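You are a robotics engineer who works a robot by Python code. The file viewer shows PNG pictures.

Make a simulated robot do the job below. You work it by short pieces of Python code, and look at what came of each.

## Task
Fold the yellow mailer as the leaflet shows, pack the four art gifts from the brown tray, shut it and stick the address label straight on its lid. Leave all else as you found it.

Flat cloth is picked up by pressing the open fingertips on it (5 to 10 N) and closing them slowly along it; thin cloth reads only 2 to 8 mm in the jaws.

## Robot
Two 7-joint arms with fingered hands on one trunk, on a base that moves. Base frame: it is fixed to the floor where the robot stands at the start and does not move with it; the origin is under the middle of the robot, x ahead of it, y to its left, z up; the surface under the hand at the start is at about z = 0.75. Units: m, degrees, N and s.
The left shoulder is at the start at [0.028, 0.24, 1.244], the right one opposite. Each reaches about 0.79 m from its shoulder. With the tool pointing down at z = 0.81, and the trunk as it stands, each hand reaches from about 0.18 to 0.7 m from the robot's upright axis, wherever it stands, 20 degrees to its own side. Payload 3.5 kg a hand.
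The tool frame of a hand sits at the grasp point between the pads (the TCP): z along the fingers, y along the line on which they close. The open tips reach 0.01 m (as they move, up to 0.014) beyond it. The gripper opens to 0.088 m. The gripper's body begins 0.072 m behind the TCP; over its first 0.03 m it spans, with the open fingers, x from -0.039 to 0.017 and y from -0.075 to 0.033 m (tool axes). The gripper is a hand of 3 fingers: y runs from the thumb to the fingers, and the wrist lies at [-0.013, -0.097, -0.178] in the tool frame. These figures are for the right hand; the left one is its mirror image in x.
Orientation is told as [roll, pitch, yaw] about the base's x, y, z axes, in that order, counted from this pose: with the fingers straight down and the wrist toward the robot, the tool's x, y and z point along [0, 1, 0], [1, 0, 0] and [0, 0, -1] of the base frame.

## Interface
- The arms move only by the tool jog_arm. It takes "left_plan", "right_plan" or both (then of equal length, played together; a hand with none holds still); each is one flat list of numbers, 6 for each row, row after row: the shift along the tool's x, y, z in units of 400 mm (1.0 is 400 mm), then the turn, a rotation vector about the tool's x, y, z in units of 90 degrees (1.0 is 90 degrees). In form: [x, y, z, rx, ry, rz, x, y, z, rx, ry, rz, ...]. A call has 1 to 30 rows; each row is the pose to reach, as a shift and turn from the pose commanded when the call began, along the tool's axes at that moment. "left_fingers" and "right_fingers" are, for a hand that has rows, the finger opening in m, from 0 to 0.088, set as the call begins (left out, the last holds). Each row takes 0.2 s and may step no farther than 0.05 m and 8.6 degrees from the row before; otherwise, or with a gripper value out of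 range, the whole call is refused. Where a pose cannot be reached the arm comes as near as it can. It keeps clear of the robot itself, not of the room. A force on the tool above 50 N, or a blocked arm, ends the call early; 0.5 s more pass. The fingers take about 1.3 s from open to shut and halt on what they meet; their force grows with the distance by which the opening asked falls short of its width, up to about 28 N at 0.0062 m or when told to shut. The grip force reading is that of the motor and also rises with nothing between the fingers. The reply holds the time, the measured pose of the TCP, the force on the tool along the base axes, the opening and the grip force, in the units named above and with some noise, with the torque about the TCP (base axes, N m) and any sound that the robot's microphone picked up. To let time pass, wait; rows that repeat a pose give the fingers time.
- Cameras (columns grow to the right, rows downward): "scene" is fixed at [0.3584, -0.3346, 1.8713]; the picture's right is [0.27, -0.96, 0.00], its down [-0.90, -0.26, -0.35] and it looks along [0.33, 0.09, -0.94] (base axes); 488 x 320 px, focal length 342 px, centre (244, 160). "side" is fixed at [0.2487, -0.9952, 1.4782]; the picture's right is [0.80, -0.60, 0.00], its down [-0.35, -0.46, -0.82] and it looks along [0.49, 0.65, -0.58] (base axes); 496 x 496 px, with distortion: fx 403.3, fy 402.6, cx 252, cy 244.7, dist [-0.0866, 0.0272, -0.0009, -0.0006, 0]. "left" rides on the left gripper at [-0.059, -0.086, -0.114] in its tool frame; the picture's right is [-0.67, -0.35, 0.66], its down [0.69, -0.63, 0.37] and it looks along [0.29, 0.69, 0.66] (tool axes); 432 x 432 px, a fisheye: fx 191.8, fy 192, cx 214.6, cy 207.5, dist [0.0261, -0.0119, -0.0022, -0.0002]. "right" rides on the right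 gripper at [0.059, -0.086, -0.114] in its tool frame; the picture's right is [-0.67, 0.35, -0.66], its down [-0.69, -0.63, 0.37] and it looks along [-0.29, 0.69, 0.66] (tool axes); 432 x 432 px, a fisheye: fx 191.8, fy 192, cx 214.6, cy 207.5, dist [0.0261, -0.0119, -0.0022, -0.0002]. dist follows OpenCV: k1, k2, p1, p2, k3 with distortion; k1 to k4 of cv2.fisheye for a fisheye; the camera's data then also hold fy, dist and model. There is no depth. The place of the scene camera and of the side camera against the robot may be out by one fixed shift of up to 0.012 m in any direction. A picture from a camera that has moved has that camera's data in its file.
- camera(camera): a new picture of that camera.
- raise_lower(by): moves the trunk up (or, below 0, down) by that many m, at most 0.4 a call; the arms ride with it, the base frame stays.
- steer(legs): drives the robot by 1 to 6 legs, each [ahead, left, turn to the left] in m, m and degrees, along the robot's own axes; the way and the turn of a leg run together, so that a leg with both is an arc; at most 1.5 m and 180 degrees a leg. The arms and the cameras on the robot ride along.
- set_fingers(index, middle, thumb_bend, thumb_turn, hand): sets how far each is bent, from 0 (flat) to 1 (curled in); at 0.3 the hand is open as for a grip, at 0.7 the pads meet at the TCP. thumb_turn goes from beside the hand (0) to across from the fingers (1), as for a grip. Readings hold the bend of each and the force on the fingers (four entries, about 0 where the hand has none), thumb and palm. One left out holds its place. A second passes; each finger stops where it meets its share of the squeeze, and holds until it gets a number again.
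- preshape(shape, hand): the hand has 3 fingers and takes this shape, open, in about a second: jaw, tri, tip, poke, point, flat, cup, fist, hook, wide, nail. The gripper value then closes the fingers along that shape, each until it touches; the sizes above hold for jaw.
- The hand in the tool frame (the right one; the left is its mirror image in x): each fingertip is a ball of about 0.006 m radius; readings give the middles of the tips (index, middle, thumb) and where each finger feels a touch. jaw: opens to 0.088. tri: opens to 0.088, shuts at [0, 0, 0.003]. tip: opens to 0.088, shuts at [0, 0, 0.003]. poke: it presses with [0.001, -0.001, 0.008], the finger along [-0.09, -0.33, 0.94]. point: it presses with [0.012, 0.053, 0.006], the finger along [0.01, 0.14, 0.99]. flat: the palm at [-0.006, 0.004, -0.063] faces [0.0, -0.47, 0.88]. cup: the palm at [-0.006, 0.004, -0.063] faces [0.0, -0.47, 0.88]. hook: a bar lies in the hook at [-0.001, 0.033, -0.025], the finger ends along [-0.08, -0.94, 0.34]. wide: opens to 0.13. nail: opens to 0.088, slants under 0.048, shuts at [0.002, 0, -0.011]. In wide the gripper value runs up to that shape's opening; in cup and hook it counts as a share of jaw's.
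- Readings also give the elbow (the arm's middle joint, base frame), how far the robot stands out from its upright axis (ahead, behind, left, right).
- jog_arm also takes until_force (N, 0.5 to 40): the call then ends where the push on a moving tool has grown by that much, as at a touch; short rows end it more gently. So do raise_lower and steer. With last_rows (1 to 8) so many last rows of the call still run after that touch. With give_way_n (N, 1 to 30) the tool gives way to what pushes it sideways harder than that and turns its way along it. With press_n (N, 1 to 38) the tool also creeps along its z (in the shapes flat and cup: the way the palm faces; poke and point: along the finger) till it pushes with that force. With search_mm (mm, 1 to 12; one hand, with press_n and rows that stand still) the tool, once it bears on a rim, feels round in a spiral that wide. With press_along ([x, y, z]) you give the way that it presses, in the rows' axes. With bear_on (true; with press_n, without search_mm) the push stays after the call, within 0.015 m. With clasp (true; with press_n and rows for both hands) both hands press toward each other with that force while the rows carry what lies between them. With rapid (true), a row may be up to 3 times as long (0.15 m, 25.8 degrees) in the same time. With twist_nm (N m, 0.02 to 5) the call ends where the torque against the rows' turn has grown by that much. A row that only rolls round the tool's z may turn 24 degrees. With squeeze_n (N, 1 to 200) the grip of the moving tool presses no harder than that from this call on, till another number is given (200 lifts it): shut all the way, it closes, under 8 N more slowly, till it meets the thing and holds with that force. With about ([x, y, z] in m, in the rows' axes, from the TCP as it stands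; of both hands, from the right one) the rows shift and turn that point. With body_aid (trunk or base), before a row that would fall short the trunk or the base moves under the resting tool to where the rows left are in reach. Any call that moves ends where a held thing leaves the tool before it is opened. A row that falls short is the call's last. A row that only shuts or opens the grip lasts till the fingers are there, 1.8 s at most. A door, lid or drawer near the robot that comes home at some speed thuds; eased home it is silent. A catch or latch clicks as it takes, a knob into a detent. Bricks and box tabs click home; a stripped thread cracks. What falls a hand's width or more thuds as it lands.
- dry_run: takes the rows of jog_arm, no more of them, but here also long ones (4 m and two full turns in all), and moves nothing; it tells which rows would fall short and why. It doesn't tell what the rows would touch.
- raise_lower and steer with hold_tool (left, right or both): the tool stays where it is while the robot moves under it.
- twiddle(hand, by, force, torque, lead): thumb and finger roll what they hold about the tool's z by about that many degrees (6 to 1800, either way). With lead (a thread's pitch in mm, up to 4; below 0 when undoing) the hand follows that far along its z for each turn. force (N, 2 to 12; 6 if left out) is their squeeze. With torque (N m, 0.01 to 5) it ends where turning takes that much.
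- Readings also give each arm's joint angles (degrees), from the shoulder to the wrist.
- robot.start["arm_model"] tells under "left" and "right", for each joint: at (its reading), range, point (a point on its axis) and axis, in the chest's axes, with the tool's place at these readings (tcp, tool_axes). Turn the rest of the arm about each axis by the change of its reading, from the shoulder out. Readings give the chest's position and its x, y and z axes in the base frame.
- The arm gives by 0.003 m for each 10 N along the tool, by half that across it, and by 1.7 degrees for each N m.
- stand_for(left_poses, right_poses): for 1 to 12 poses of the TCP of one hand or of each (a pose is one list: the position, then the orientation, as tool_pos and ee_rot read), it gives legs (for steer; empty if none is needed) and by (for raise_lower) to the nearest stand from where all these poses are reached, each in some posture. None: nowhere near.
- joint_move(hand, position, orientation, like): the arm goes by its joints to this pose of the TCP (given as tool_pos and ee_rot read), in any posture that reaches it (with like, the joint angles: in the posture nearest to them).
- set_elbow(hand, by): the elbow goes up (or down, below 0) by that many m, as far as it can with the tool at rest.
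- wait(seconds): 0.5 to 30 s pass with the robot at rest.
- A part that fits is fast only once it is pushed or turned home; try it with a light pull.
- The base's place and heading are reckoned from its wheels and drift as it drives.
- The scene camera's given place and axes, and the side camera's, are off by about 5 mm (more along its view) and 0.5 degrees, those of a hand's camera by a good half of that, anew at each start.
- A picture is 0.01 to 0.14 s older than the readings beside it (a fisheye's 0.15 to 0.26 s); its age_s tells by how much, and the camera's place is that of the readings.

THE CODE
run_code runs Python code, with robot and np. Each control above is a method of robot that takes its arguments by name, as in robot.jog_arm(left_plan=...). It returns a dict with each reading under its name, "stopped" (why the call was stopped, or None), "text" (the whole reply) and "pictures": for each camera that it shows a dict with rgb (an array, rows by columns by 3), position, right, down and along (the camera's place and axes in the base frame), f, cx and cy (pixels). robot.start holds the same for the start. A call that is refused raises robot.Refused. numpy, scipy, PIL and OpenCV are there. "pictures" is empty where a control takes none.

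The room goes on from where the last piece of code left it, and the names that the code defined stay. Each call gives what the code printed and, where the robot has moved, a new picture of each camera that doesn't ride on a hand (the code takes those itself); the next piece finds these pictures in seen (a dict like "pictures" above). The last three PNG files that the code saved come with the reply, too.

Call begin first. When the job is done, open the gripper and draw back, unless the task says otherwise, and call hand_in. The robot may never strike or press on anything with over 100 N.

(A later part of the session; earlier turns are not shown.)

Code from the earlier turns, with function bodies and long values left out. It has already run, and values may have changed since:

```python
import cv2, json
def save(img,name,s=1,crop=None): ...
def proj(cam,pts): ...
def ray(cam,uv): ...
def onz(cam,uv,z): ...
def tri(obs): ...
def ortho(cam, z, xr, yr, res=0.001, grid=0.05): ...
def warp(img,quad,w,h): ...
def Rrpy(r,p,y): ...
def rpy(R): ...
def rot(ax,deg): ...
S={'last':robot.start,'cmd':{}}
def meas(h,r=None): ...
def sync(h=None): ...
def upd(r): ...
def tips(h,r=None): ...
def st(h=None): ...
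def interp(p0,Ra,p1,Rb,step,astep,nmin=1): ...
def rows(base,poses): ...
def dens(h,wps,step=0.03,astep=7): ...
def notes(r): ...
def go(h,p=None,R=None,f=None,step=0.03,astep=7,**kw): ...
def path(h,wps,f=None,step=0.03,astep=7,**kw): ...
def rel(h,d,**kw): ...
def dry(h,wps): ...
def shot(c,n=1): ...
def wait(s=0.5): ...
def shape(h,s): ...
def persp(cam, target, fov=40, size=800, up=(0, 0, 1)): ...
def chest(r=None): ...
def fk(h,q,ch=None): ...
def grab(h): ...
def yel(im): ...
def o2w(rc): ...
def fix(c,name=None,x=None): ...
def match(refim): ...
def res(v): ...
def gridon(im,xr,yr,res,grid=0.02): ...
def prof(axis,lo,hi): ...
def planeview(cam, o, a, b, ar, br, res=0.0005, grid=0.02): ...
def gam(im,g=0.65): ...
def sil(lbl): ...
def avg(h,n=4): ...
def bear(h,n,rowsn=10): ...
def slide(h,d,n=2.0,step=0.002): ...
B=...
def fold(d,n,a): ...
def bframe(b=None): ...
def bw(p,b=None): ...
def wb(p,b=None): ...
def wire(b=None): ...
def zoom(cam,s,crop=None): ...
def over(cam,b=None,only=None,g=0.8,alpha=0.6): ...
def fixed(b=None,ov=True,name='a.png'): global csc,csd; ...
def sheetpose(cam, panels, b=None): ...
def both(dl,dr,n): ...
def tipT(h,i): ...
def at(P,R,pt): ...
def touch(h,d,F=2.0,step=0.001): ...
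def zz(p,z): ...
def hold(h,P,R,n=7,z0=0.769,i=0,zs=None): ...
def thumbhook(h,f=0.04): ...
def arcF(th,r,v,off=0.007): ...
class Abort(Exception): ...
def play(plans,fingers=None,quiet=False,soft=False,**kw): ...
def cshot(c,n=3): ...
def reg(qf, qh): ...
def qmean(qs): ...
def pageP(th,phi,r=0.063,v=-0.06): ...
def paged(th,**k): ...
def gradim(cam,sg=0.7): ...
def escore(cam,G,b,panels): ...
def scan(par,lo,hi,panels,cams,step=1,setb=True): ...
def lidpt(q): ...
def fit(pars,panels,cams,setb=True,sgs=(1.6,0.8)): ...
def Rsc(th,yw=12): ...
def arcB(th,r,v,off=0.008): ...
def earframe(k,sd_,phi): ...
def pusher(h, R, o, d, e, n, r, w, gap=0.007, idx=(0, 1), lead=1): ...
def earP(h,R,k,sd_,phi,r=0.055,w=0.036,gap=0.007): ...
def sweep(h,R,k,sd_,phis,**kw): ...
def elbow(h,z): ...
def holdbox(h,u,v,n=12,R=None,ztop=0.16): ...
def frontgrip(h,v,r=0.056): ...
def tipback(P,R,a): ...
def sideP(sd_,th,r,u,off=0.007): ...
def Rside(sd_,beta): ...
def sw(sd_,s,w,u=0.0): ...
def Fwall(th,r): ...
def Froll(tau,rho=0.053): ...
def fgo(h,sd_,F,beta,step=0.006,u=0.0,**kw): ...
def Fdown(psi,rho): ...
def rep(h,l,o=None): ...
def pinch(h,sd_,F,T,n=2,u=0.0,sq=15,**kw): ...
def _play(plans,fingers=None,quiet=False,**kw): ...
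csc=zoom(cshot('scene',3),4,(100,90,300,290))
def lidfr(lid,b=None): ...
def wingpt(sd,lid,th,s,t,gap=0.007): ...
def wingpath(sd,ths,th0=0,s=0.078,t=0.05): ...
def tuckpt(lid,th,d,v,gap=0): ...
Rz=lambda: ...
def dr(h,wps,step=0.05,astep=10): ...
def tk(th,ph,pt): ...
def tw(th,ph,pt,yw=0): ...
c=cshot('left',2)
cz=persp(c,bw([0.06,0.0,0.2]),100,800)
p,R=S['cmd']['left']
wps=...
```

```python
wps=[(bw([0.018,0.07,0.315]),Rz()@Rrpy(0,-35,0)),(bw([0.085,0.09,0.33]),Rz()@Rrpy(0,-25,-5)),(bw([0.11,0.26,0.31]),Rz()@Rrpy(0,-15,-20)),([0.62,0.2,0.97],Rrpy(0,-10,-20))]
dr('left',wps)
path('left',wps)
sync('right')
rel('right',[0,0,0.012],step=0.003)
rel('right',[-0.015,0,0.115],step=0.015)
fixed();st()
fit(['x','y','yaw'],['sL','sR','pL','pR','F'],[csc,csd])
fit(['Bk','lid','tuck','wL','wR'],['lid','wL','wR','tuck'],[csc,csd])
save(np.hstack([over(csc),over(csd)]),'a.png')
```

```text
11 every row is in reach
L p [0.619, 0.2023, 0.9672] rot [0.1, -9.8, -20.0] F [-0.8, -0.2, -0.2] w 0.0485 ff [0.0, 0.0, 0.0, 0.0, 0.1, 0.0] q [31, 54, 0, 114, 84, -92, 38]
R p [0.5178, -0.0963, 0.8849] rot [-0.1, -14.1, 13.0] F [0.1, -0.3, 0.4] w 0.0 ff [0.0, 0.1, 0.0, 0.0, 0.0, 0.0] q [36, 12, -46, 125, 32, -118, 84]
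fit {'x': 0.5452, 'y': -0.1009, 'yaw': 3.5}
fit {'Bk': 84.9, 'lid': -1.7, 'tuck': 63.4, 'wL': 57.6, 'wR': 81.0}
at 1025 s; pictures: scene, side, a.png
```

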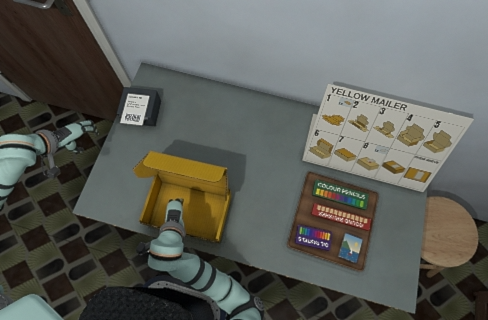

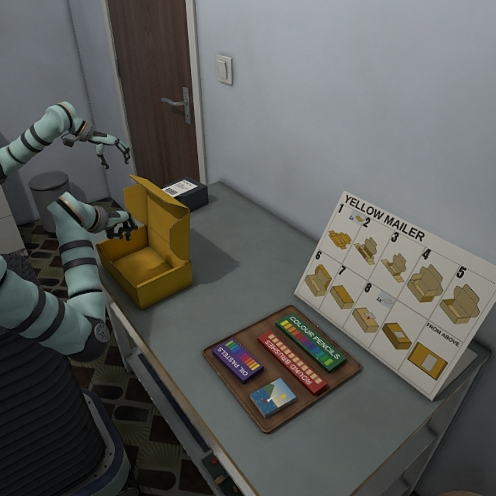

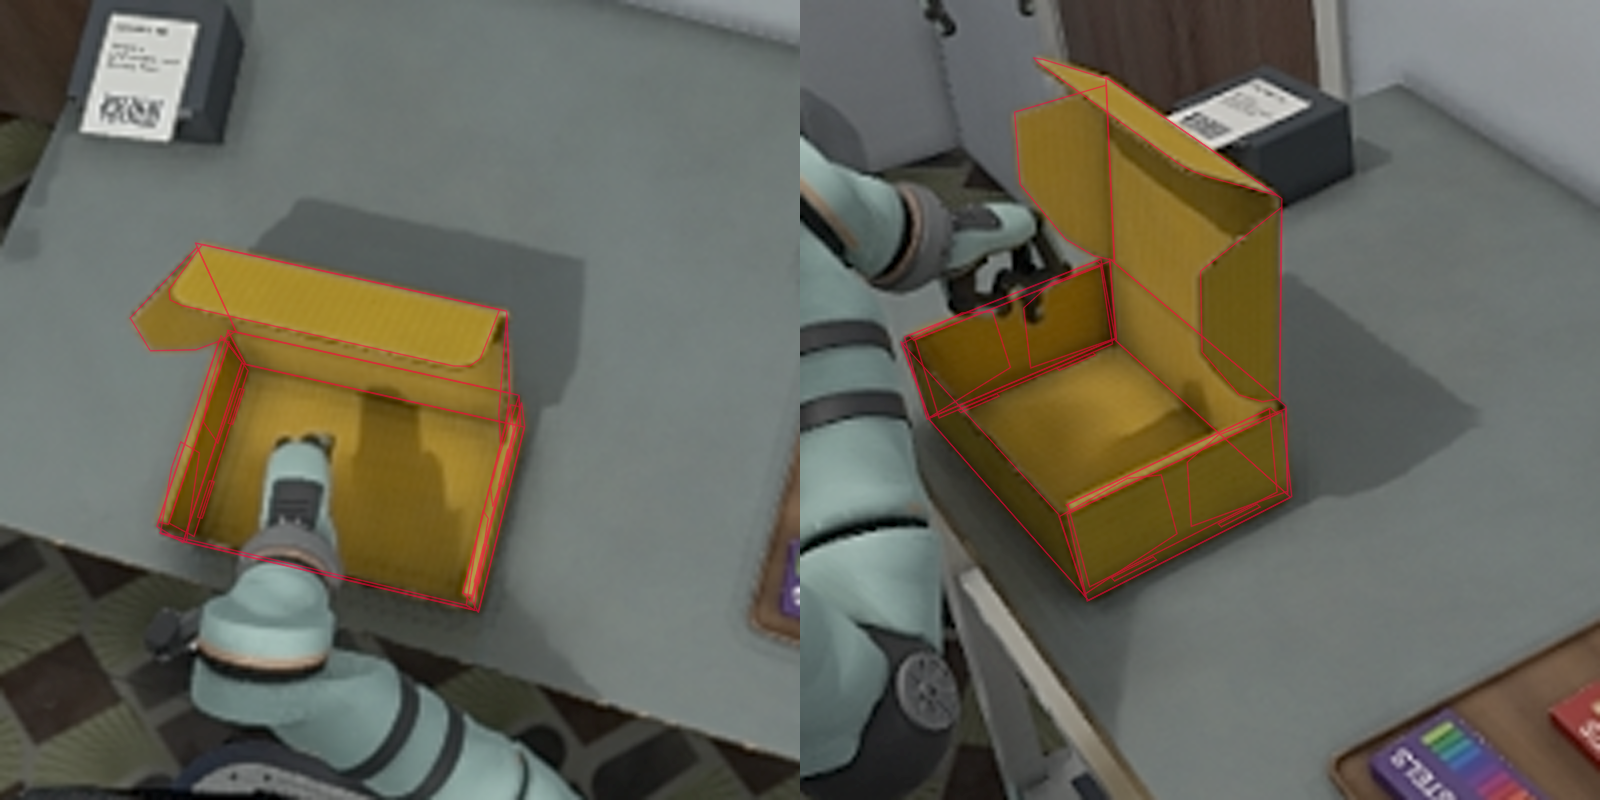

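```python
wps=[([0.485,-0.11,0.875],Rrpy(0,-5,5)),([0.49,-0.30,0.875],Rrpy(0,-3,0)),([0.56,-0.40,0.90],Rrpy(0,0,-10))]
dr('right',wps);path('right',wps)
shape('right','flat');shape('right','jaw');wait(0.6);st('right')
views=[]
for P,R in [([0.60,-0.62,0.90],Rrpy(0,0,0)),([0.70,-0.62,0.88],Rrpy(0,0,0)),([0.62,-0.52,0.87],Rrpy(0,0,-40))]:
    go('right',P,R);views.append(cshot('right',3))
    print(np.round(views[-1]['position'],3))
save(np.hstack([v['rgb'] for v in views]),'a.png',1.5)
st('right')
```

```text
9 every row is in reach
R p [0.5593, -0.4015, 0.899] rot [-0.3, 0.4, -10.1] F [0.1, 0.3, -0.5] w 0.0857 ff [0.1, 0.0, 0.1, 0.0, 0.0, 0.0] q [24, 33, 1, 126, 68, -129, 77]
[ 0.515 -0.569  1.013]
[ 0.616 -0.57   0.991]
[ 0.587 -0.424  0.984]
R p [0.6195, -0.518, 0.8703] rot [0.0, -0.1, -40.1] F [0.9, 0.4, -0.9] w 0.0856 ff [0.0, 0.0, 0.1, 0.0, 0.0, 0.0] q [30, 25, 13, 104, 42, -121, 74]
at 1035 s; pictures: scene, side, a.png
```

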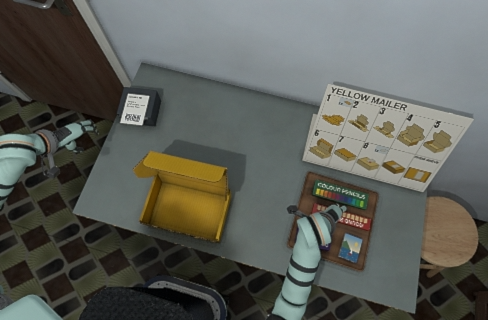

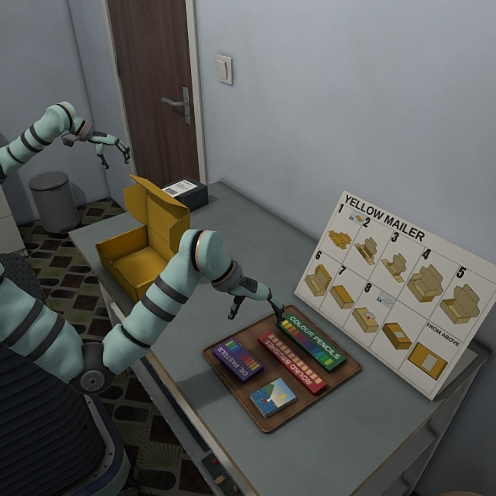

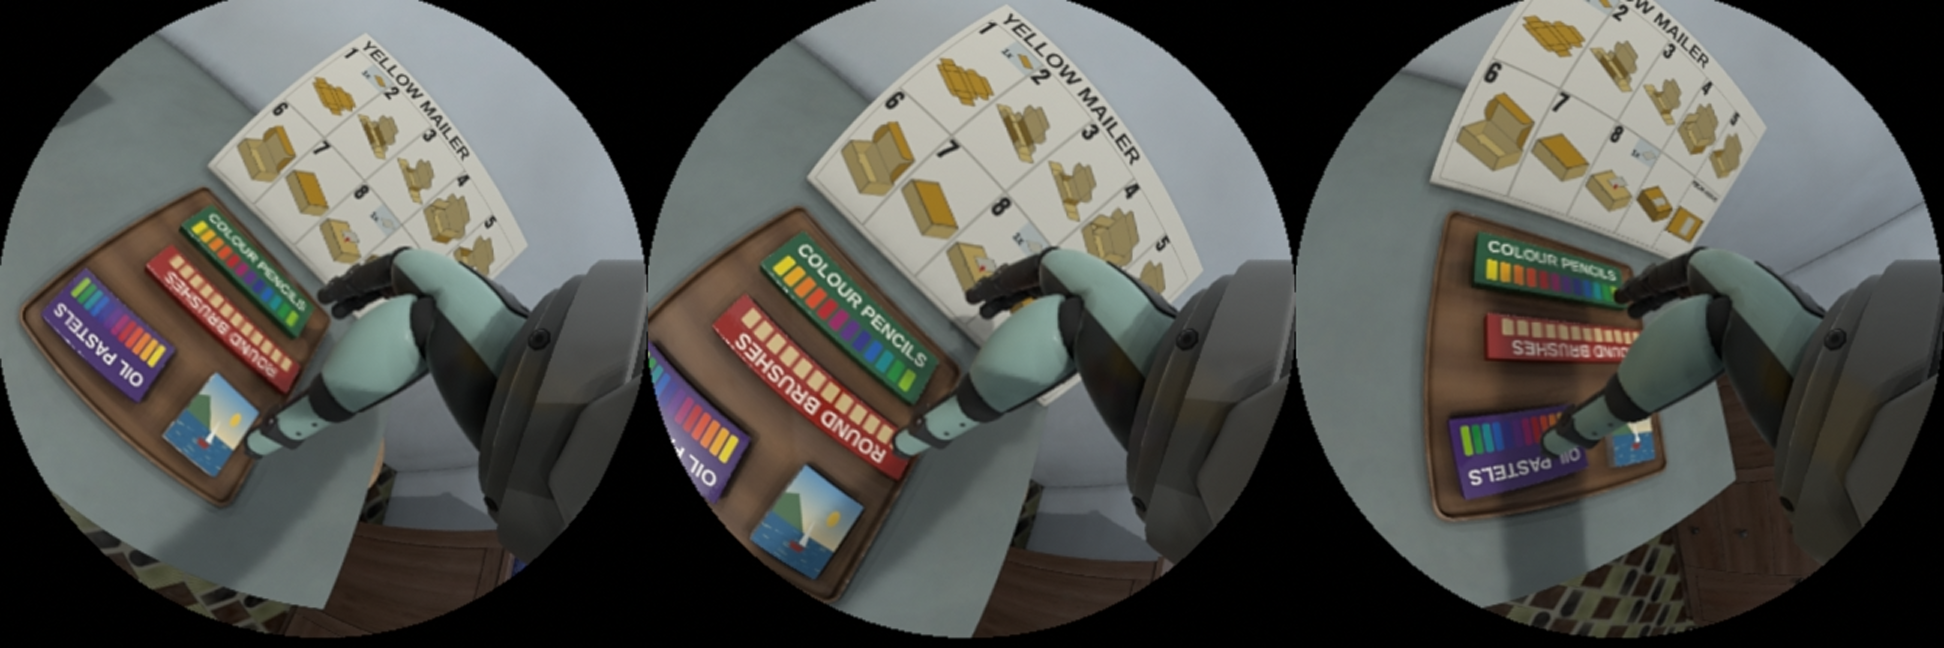

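```python
sdv=cshot('side',4)
def ncc(a,b):
    a=a.astype(float);b=b.astype(float);a=a-a.mean((0,1));b=b-b.mean((0,1));return (a*b).sum()/np.sqrt((a*a).sum()*(b*b).sum())
regs={'pencil':((0.725,0.765),(-0.58,-0.50)),'brush':((0.655,0.685),(-0.58,-0.51)),'pastel':((0.56,0.60),(-0.515,-0.47)),'canvas':((0.555,0.60),(-0.66,-0.62))}
zs=np.arange(0.75,0.80,0.001)
for k,(xr,yr) in regs.items():
    o=[]
    for a,b in [(views[0],views[1]),(views[0],views[2]),(views[1],views[2]),(views[0],sdv),(views[1],sdv)]:
        s=[ncc(ortho(a,z,xr,yr,0.001,0),ortho(b,z,xr,yr,0.001,0)) for z in zs];i=int(np.argmax(s));o.append((round(zs[i],3),round(s[i],2)))
    print(k,[(float(a),float(b)) for a,b in o])
save(np.hstack([ortho(v,0.775,(0.50,0.82),(-0.72,-0.42),0.0004,0.02) for v in (views[0],views[1])]),'a.png')
save(np.hstack([ortho(v,0.775,(0.50,0.82),(-0.72,-0.42),0.0004,0.02) for v in (views[2],sdv)]),'b.png')
```

```text
pencil [(0.763, 0.93), (0.78, 0.79), (0.762, 0.61), (0.775, 0.71), (0.75, 0.7)]
brush [(0.762, 0.9), (0.781, 0.94), (0.782, 0.37), (0.777, 0.95), (0.776, 0.38)]
pastel [(0.773, 0.05), (0.776, 0.57), (0.75, -0.04), (0.787, 0.73), (0.798, -0.04)]
canvas [(0.761, 0.86), (0.764, -0.06), (0.783, -0.26), (0.774, 0.96), (0.77, 0.59)]
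at 1035 s; pictures: a.png, b.png
```

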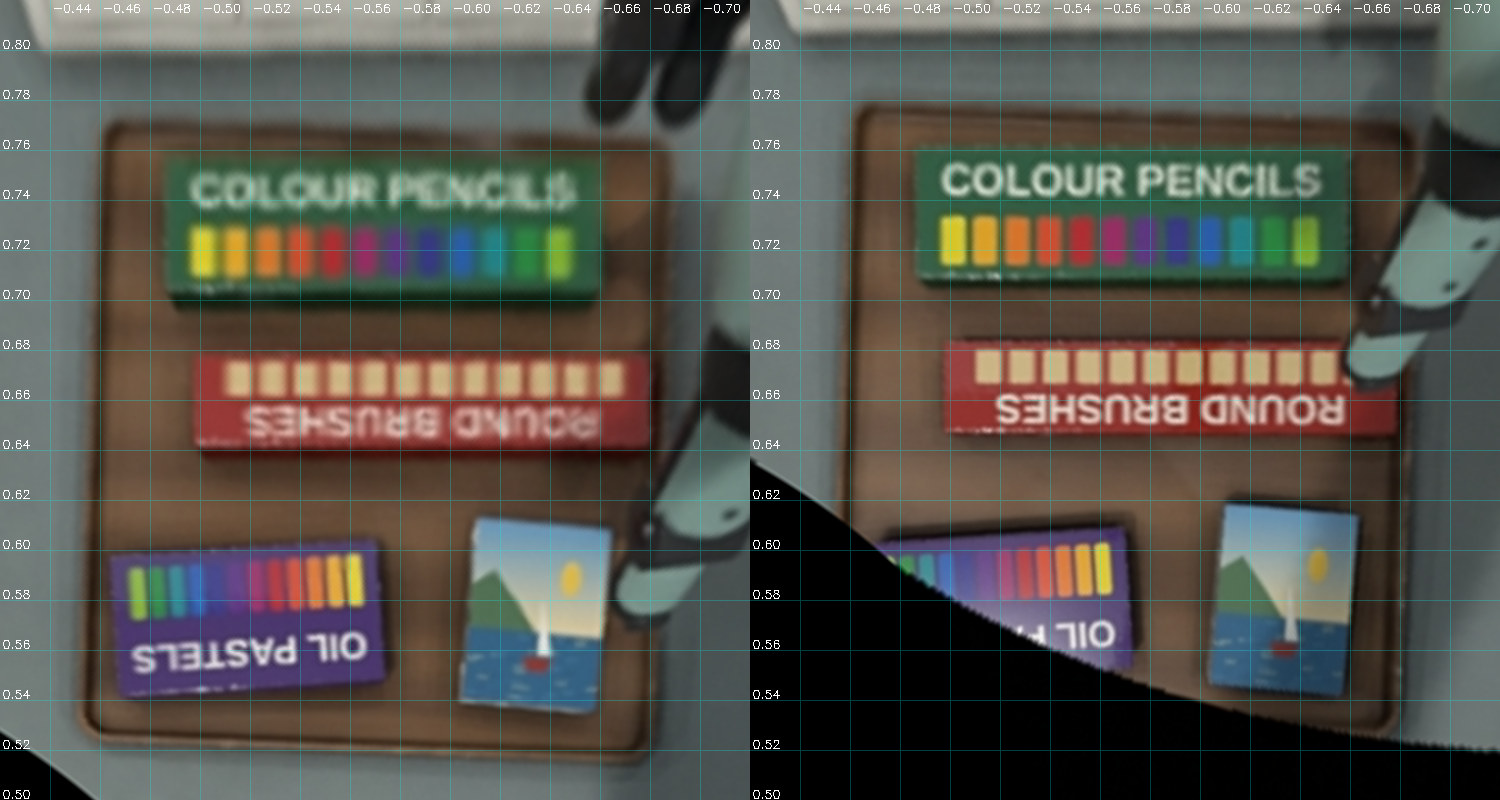

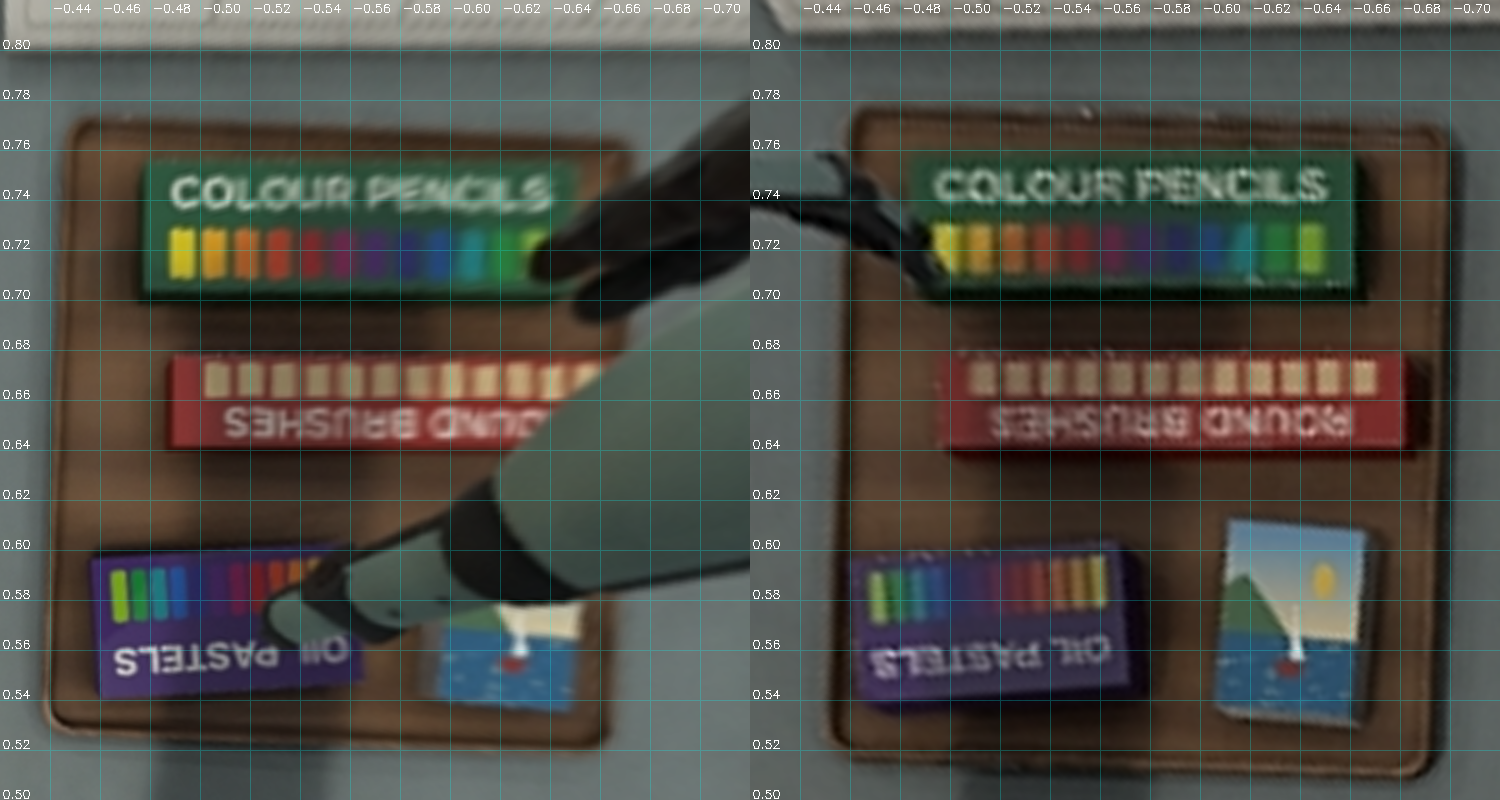

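```python
G={'pencil':dict(x=0.7315,y=-0.573,yaw=-0.5,a=0.054,b=0.175,z=0.774),'brush':dict(x=0.6615,y=-0.589,yaw=0,a=0.038,b=0.184,z=0.776),
   'pastel':dict(x=0.574,y=-0.517,yaw=3.7,a=0.057,b=0.107,z=0.782),'canvas':dict(x=0.575,y=-0.634,yaw=-5,a=0.074,b=0.055,z=0.772)}
g=G['pencil'];Rg=Rrpy(0,0,g['yaw'])
dr('right',[([g['x'],g['y'],0.83],Rg),([g['x'],g['y'],0.762],Rg)])
path('right',[([g['x'],g['y'],0.83],Rg),([g['x'],g['y'],0.795],Rg)],f=0.068)
wait(0.5);st('right');print(np.round(tips('right'),4))
def gview(c,g,zs=None,m=0.03,res=0.0004):
    L=max(g['a'],g['b'])/2+m;xr=(g['x']-0.08,g['x']+0.08);yr=(g['y']-0.125,g['y']+0.125)
    im=ortho(c,g['z'],xr,yr,res,0.02);M=rot('z',g['yaw'])[:2,:2]
    P=np.array([[1,1],[1,-1],[-1,-1],[-1,1]])*[g['a']/2,g['b']/2]@M.T+[g['x'],g['y']]
    q=np.c_[(yr[1]-P[:,1])/res,(xr[1]-P[:,0])/res]
    cv2.polylines(im,[np.round(q*16).astype(np.int32)],True,(255,0,255),1,cv2.LINE_AA,4);return im
c=cshot('right',3);save(c['rgb'],'a.png',2);save(gview(c,g),'b.png',1.5)
```

```text
6 every row is in reach
R p [0.7328, -0.5749, 0.7956] rot [-0.2, 0.2, -0.6] F [0.0, 0.2, -0.8] w 0.068 ff [0.0, 0.0, 0.0, 0.0, 0.1, 0.0] q [46, 39, 6, 49, 58, -70, 3]
[[ 0.7726 -0.5709  0.7914]
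 [ 0.7727 -0.5843  0.7931]
 [ 0.6921 -0.5753  0.7931]]
at 1038 s; pictures: scene, side, a.png, b.png
```

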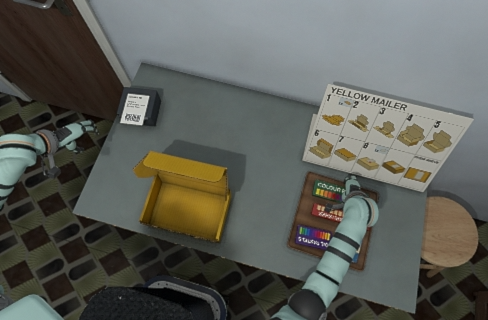

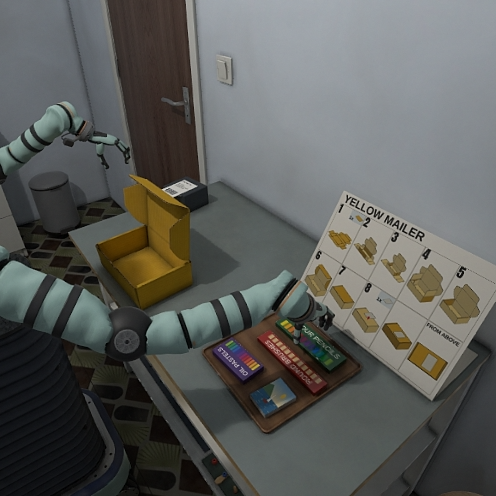

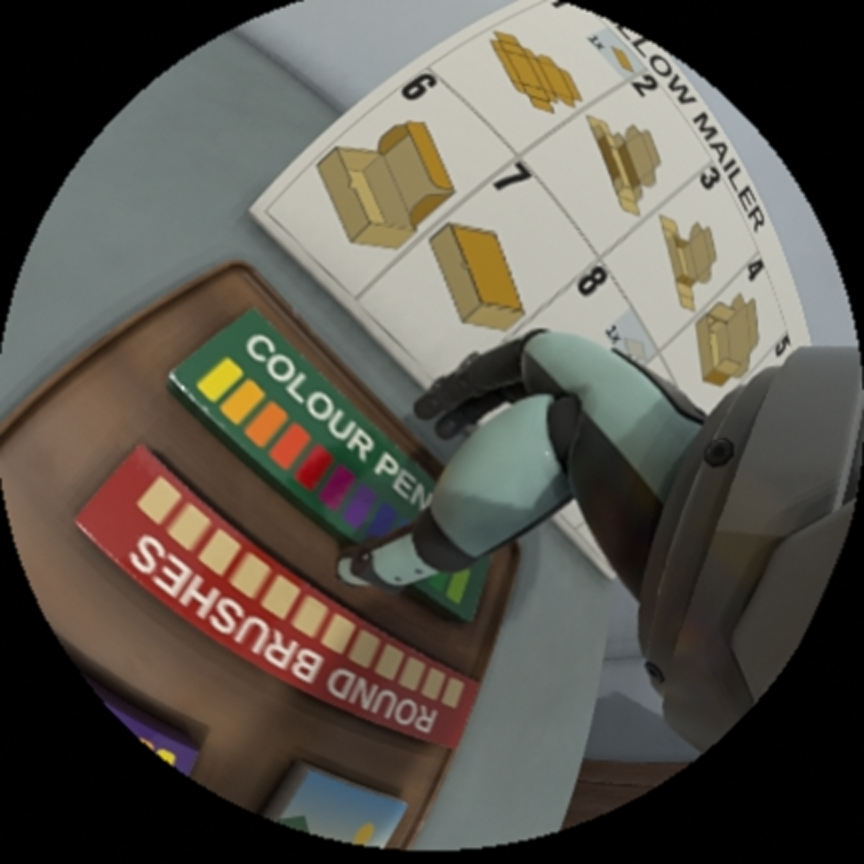

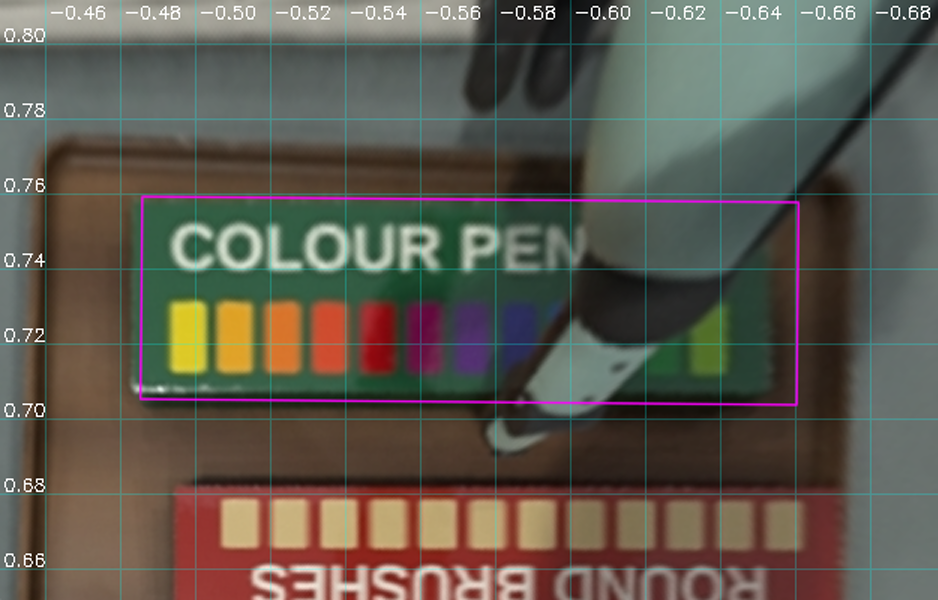

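```python
go('right',[0.7335,-0.5705,0.785],f=0.066)
r=touch('right',[0,0,-0.027],1.5,0.002);st('right');print(np.round(tips('right'),4),r['stopped'])
print(S['last'].get('right_touches'),[k for k in S['last'] if k.startswith('right')])
c=cshot('right',3);save(c['rgb'],'a.png',2)
```

```text
>> stopped in row 13 (right hand): touch
R p [0.7331, -0.5702, 0.7644] rot [-0.2, 0.1, -0.6] F [-0.3, -1.2, 2.0] w 0.0654 ff [0.0, 0.9, 0.0, 0.0, 0.1, 0.0] q [47, 37, 4, 43, 56, -63, -2]
[[ 0.7721 -0.5653  0.76  ]
 [ 0.7723 -0.5797  0.7618]
 [ 0.6946 -0.5694  0.7624]] stopped in row 13 (right hand): the force on the tool changed by as much as was asked; the commanded pose now lies on the row's line, as far along as the tool got
None ['right_tool_pos', 'right_ee_rot', 'right_force', 'right_torque', 'right_gripper_width', 'right_gripper_force', 'right_shape', 'right_bend', 'right_finger forces', 'right_fingertips', 'right_touch', 'right_joint angles', 'right_elbow', "right joints allow a turn about the tool's z of"]
at 1042 s; pictures: scene, side, a.png
```

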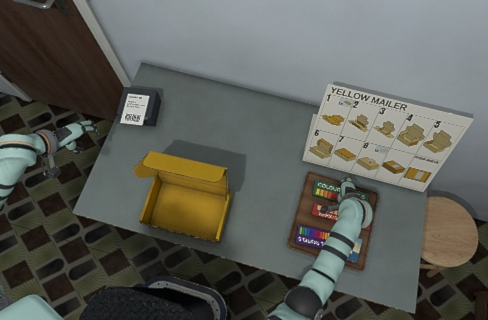

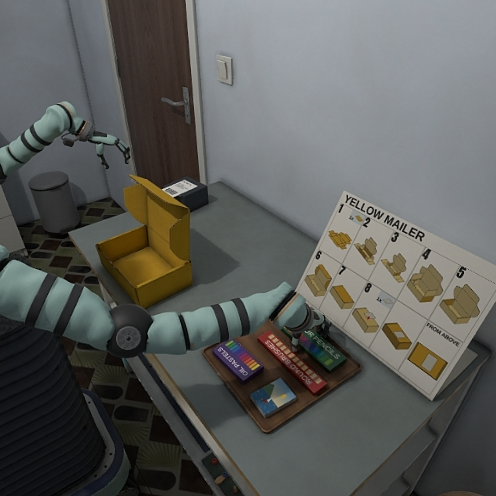

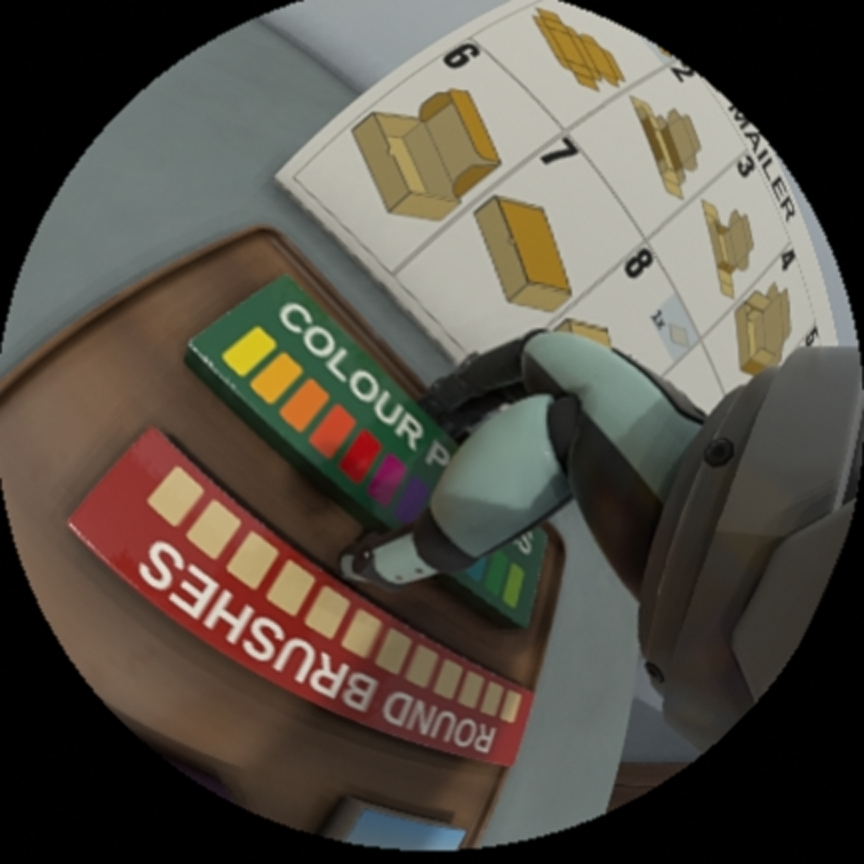

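```python
print(S['last']['right_touch'])
rel('right',[0,0,0.0008],step=0.002)
p,R=S['cmd']['right'];play({'right':[(p,R)]*4},{'right':0.0},squeeze_n=12)
st('right');print(np.round(tips('right'),4),S['last']['right_touch'])
rel('right',[0,0,0.02],step=0.005);st('right')
rel('right',[-0.01,0,0.07],step=0.015)
r=wait(2);st('right')
c=cshot('right',3);save(c['rgb'],'a.png',2)
```

```text
[None, [-0.0061, 0.0397, 0.0104], None]
R p [0.7338, -0.5712, 0.7641] rot [-0.2, 0.2, -0.6] F [0.3, 0.1, 0.3] w 0.05 ff [6.8, 4.3, 0.1, 0.0, 11.1, 0.1] q [47, 37, 5, 44, 56, -63, -2]
[[ 0.7659 -0.5661  0.7609]
 [ 0.7662 -0.5826  0.7609]
 [ 0.7026 -0.571   0.7614]] [[0.0042, 0.0284, 0.0035], [-0.01, 0.0281, 0.0028], [0.0003, -0.027, 0.0027]]
R p [0.7323, -0.5713, 0.7853] rot [-0.2, 0.1, -0.6] F [0.2, -0.4, -0.8] w 0.05 ff [6.8, 4.1, 0.0, 0.0, 11.1, 0.0] q [46, 38, 5, 48, 57, -67, 2]
R p [0.7235, -0.5697, 0.8544] rot [-0.2, 0.2, -0.6] F [0.0, -0.3, -0.8] w 0.0502 ff [6.8, 4.3, 0.0, 0.1, 10.9, 0.0] q [45, 41, 7, 62, 62, -82, 13]
at 1049 s; pictures: scene, side, a.png
```

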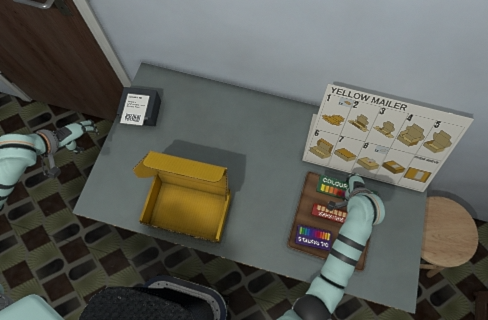

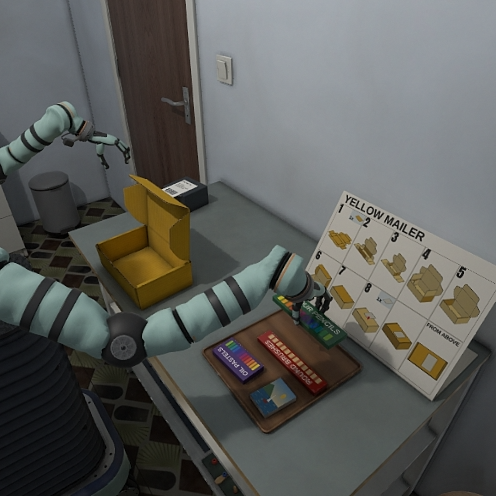

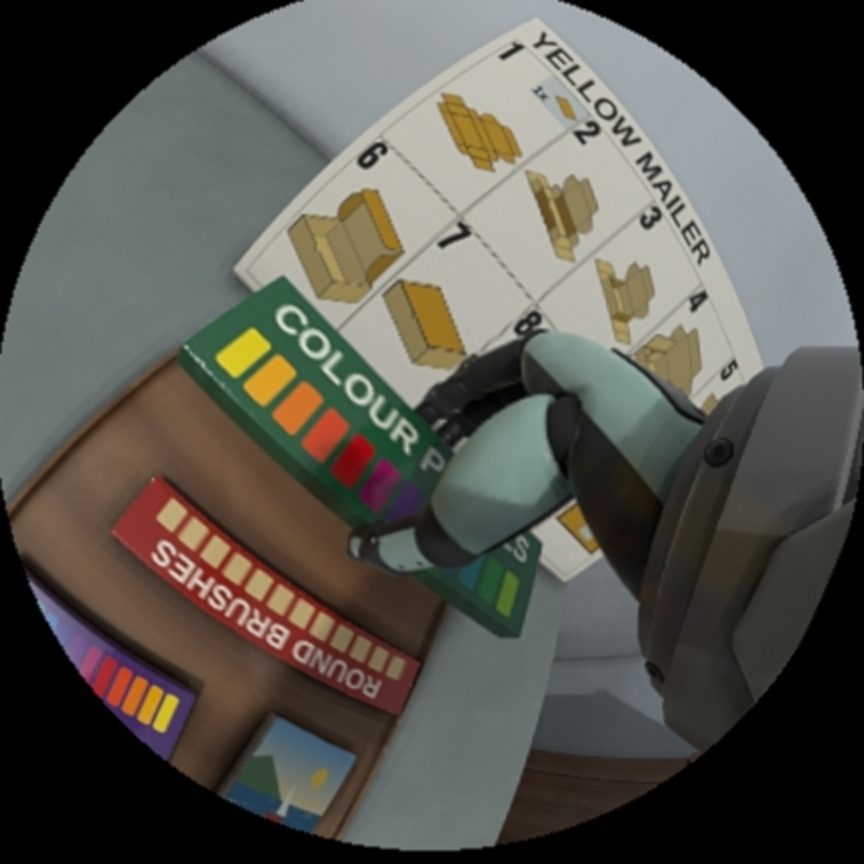

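```python
def held(g,dz=0.005,name='b.png'):
    p,R=meas('right');c=cshot('right',3)
    gg=dict(g,x=p[0],y=p[1],z=p[2]+dz,yaw=S['last']['right_ee_rot'][2]);save(gview(c,gg),name,1.5);return c
wps=[([0.58,-0.48,0.865],Rrpy(0,0,0)),(bw([-0.04,-0.26,0.11]),Rz()),(bw([-0.035,0,0.11]),Rz())]
dr('right',wps);path('right',wps,step=0.025)
wait(0.5);c=held(G['pencil'])
fixed();cz=persp(c,bw([0.03,0.0,0.05]),110,800);save(over(cz),'c.png');st('right')
```

```text
28 right hand would fall short: row 14, 15, 16, 17, 18, 19, 20, 21, 22, 23 (row 14: joint 5 at its end (1 is at the shoulder); short by 0.009 m and 11.0 degrees; another posture of the arm reaches the last pose; with body_aid the robot looks for a place from which the rows are in reach)
Traceback (most recent call last):
  File "code114", line 5, in <module>
    dr('right',wps);path('right',wps,step=0.025)
                    ~~~~^^^^^^^^^^^^^^^^^^^^^^^^
  File "code4", line 69, in path
    return play({h:dens(h,wps,step,astep)},None if f is None else {h:f},**kw)
  File "code25", line 10, in play
    if 'every row is in reach' not in t: raise Abort('dry: '+t)
                                         ^^^^^^^^^^^^^^^^^^^^^^
Abort: dry: right hand would fall short: row 21, 22, 23, 24, 25, 26, 27, 28, 29, 30 (row 21: joint 5 at its end (1 is at the shoulder); short by 0.006 m and 8.0 degrees; the last pose is in reach with the trunk moved by -0.1 m; with body_aid the robot looks for a place from which the rows are in reach)
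right fingertips at the last pose, as now bent (base frame): [[0.532, -0.344, 0.858], [0.518, -0.346, 0.854], [0.529, -0.406, 0.873]]
at 1049 s; pictures: scene, side
```

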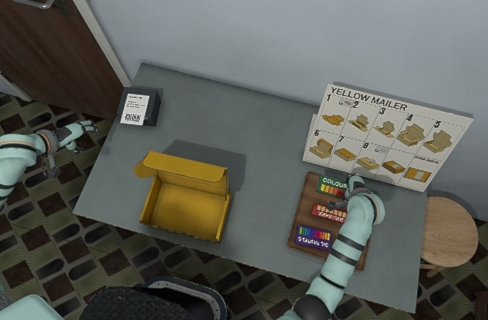

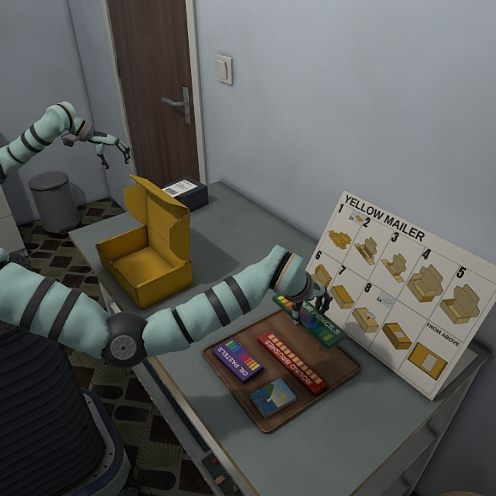

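```python
Rb=lambda pt=0,yw=0: Rrpy(0,pt,B['yaw']+yw)
wps=[([0.58,-0.48,0.865],Rrpy(0,0,0)),(bw([-0.04,-0.26,0.11]),Rb()),(bw([-0.035,0,0.11]),Rb())]
dr('right',wps);path('right',wps,step=0.025)
wait(0.5);c=held(G['pencil'])
fixed();cz=persp(c,bw([0.03,0.0,0.05]),110,800);save(over(cz),'c.png');st('right')
```

```text
13 every row is in reach
R p [0.5124, -0.1019, 0.8625] rot [0.2, 0.1, 3.2] F [-0.8, 0.3, -1.1] w 0.05 ff [6.7, 4.2, 0.1, 0.0, 10.9, 0.1] q [40, 9, -43, 118, 52, -138, 104]
at 1056 s; pictures: scene, side, b.png, a.png, c.png
```

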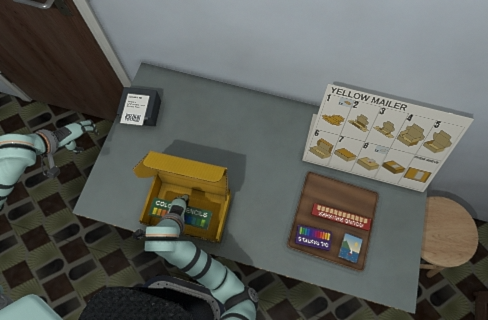

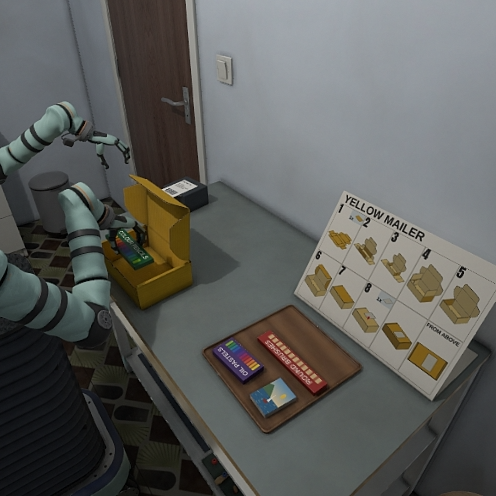

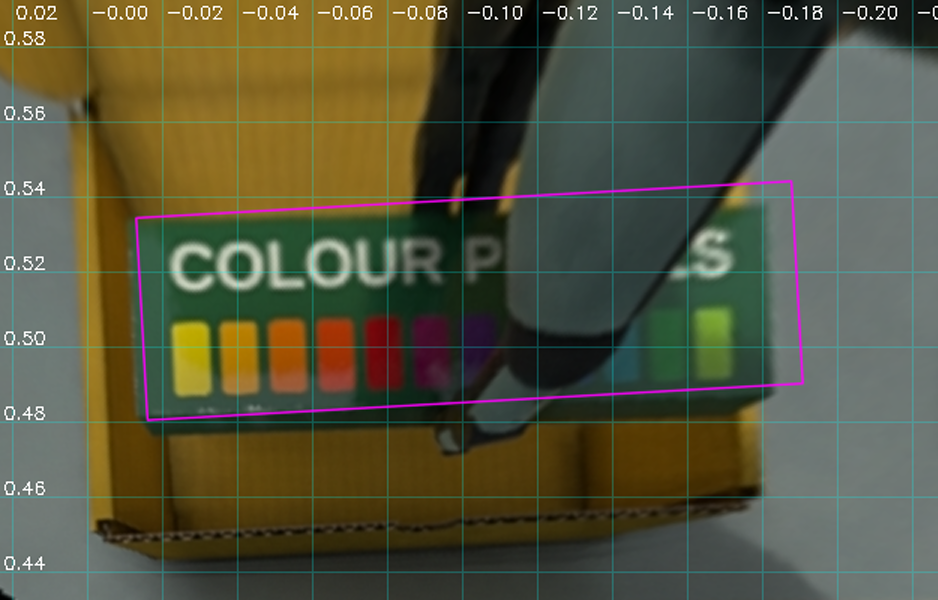

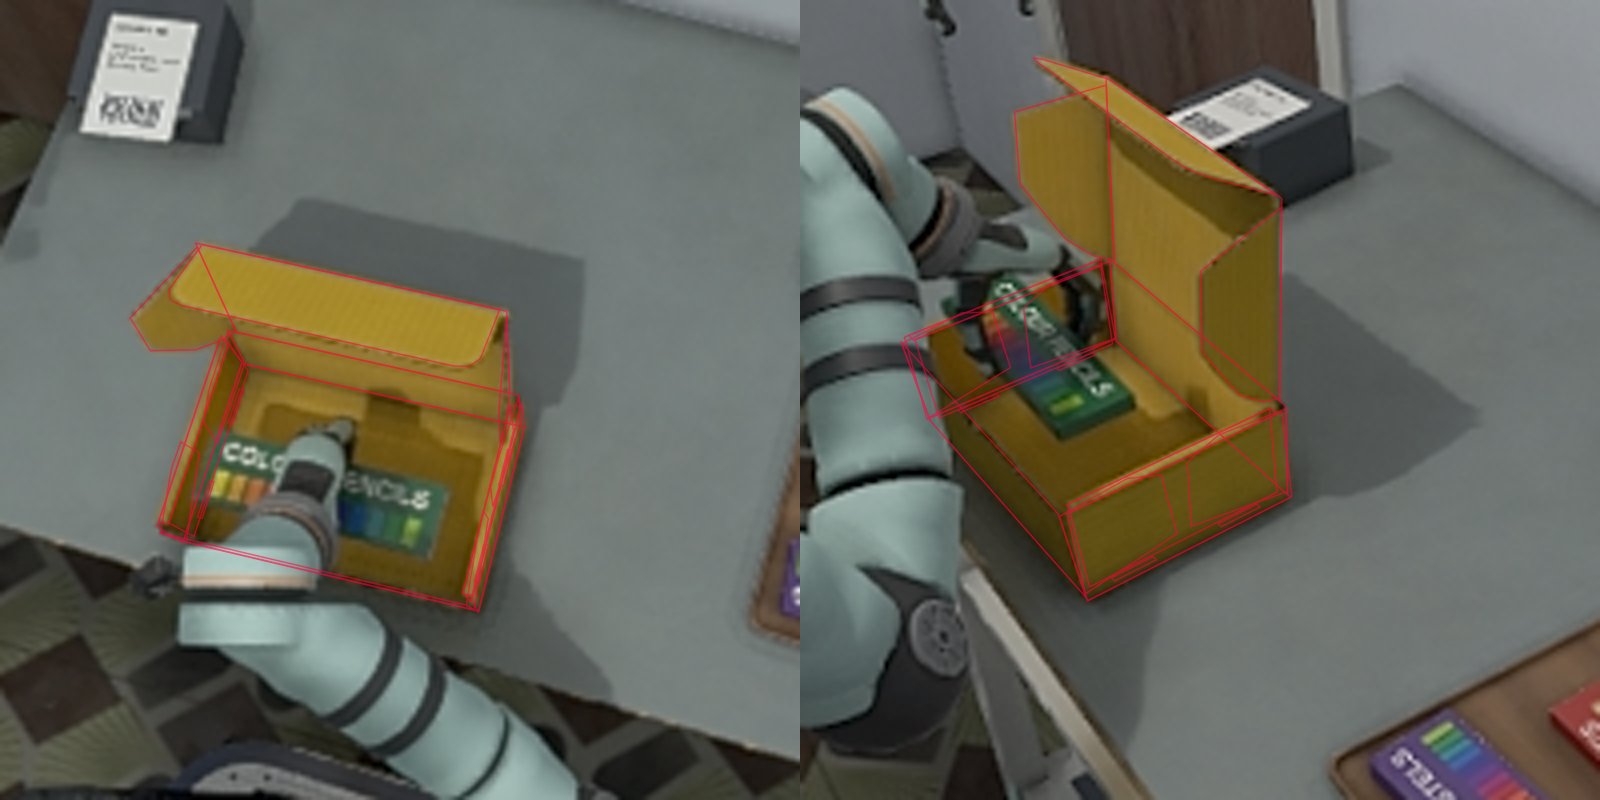

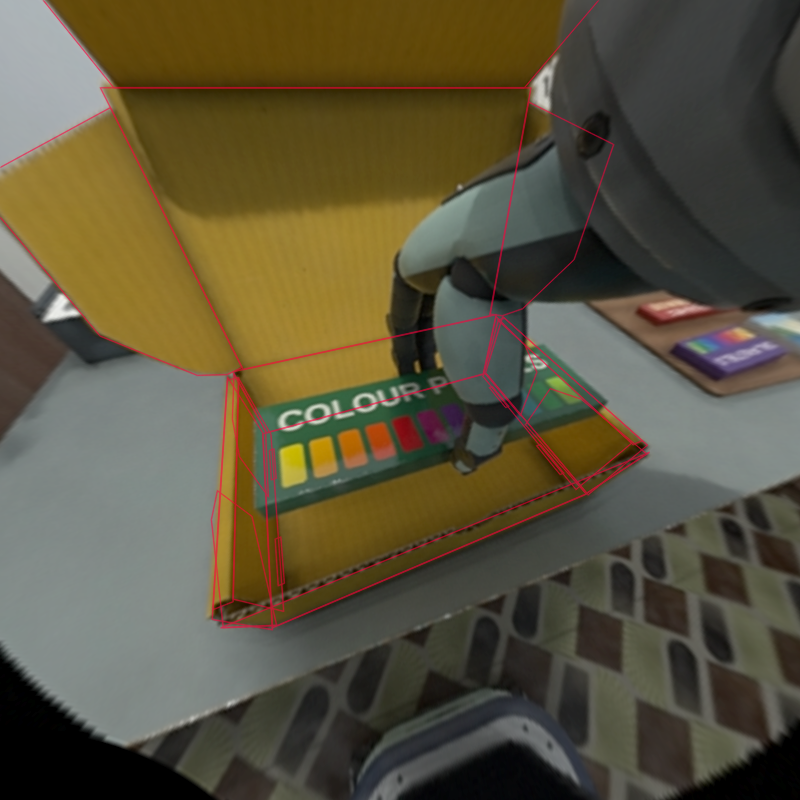

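```python
Rp=Rb(0,1.8)
path('right',[(bw([0.0,-0.004,0.085]),Rp),(bw([0.027,-0.004,0.06]),Rp),(bw([0.027,-0.004,0.018]),Rp)],step=0.012)
st('right')
r=touch('right',[0,0,-0.014],1.5,0.001);st('right');print(np.round(wb(tips('right')),4))
rel('right',[0,0,0.0005],step=0.002)
for f in [0.054,0.060]: go('right',f=f)
st('right')
rel('right',[0,0,0.025],step=0.006)
go('right',bw([0.0,-0.004,0.07]),step=0.015)
wait(0.4)
c=cshot('right',3);fixed();save(over(persp(c,bw([0.03,0.0,0.03]),110,800)),'c.png')
```

```text
R p [0.5728, -0.1032, 0.7697] rot [0.2, 0.1, 5.3] F [-0.1, -0.1, 0.0] w 0.05 ff [6.6, 4.6, 0.1, 0.0, 10.9, 0.1] q [45, 18, -53, 98, 39, -101, 93]
  >> stopped in row 9 (right hand): touch
R p [0.5735, -0.104, 0.7642] rot [0.2, 0.2, 5.3] F [0.3, -0.8, 0.0] w 0.0504 ff [6.5, 4.4, 0.1, 0.0, 10.7, 0.1] q [45, 18, -53, 98, 39, -100, 92]
[[ 0.0602  0.0014  0.0088]
 [ 0.0608 -0.0139  0.009 ]
 [-0.0031 -0.0062  0.0095]]
R p [0.5731, -0.103, 0.7639] rot [0.2, 0.2, 5.3] F [-0.6, -0.2, 0.2] w 0.061 ff [0.2, 0.8, 0.1, 0.0, 0.0, 0.1] q [45, 18, -53, 98, 39, -100, 92]
Traceback (most recent call last):
  File "code116", line 10, in <module>
    wait(0.4)
    ~~~~^^^^^
  File "code4", line 77, in wait
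    r=upd(robot.wait(seconds=s));notes(r);return r
          ~~~~~~~~~~^^^^^^^^^^^
Refused: 0.4 is not a number from 0.5 to 30
at 1065 s; pictures: scene, side
```

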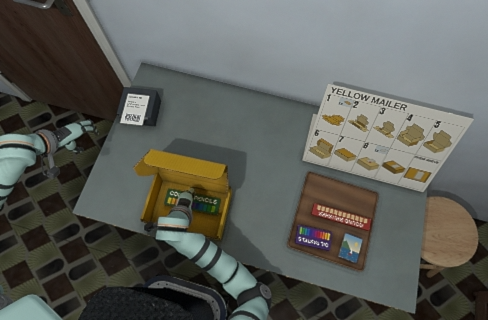

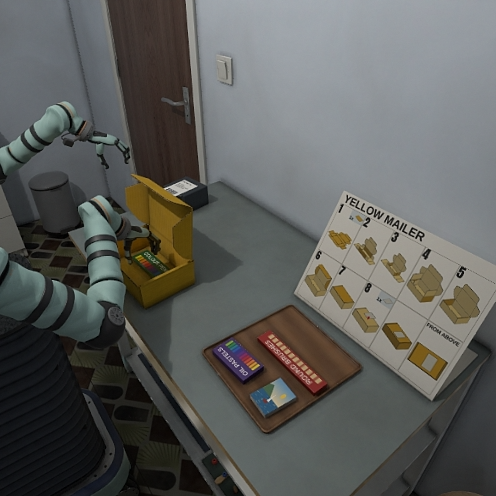

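```python
wait(0.5)
c=cshot('right',3);fixed();cz=persp(c,bw([0.03,0.0,0.03]),110,800)
fit(['x','y','yaw'],['sL','sR','pL','pR','F'],[csc,csd])
fit(['Bk','lid'],['lid','wL','wR','tuck'],[csc,csd])
save(np.hstack([over(csc),over(csd)]),'a.png')
def boxview(c,w,res=0.0003): 
    o,M=bframe();return planeview(c,bw([0,0,w]),-M[:,1],M[:,0],(-0.135,0.135),(-0.09,0.09),res)
save(boxview(c,0.015),'b.png');save(over(cz),'c.png')
```

```text
fit {'x': 0.5536, 'y': -0.1009, 'yaw': 3.7}
fit {'Bk': 86.0, 'lid': -2.9}
at 1065 s; pictures: scene, side, a.png, b.png, c.png
```

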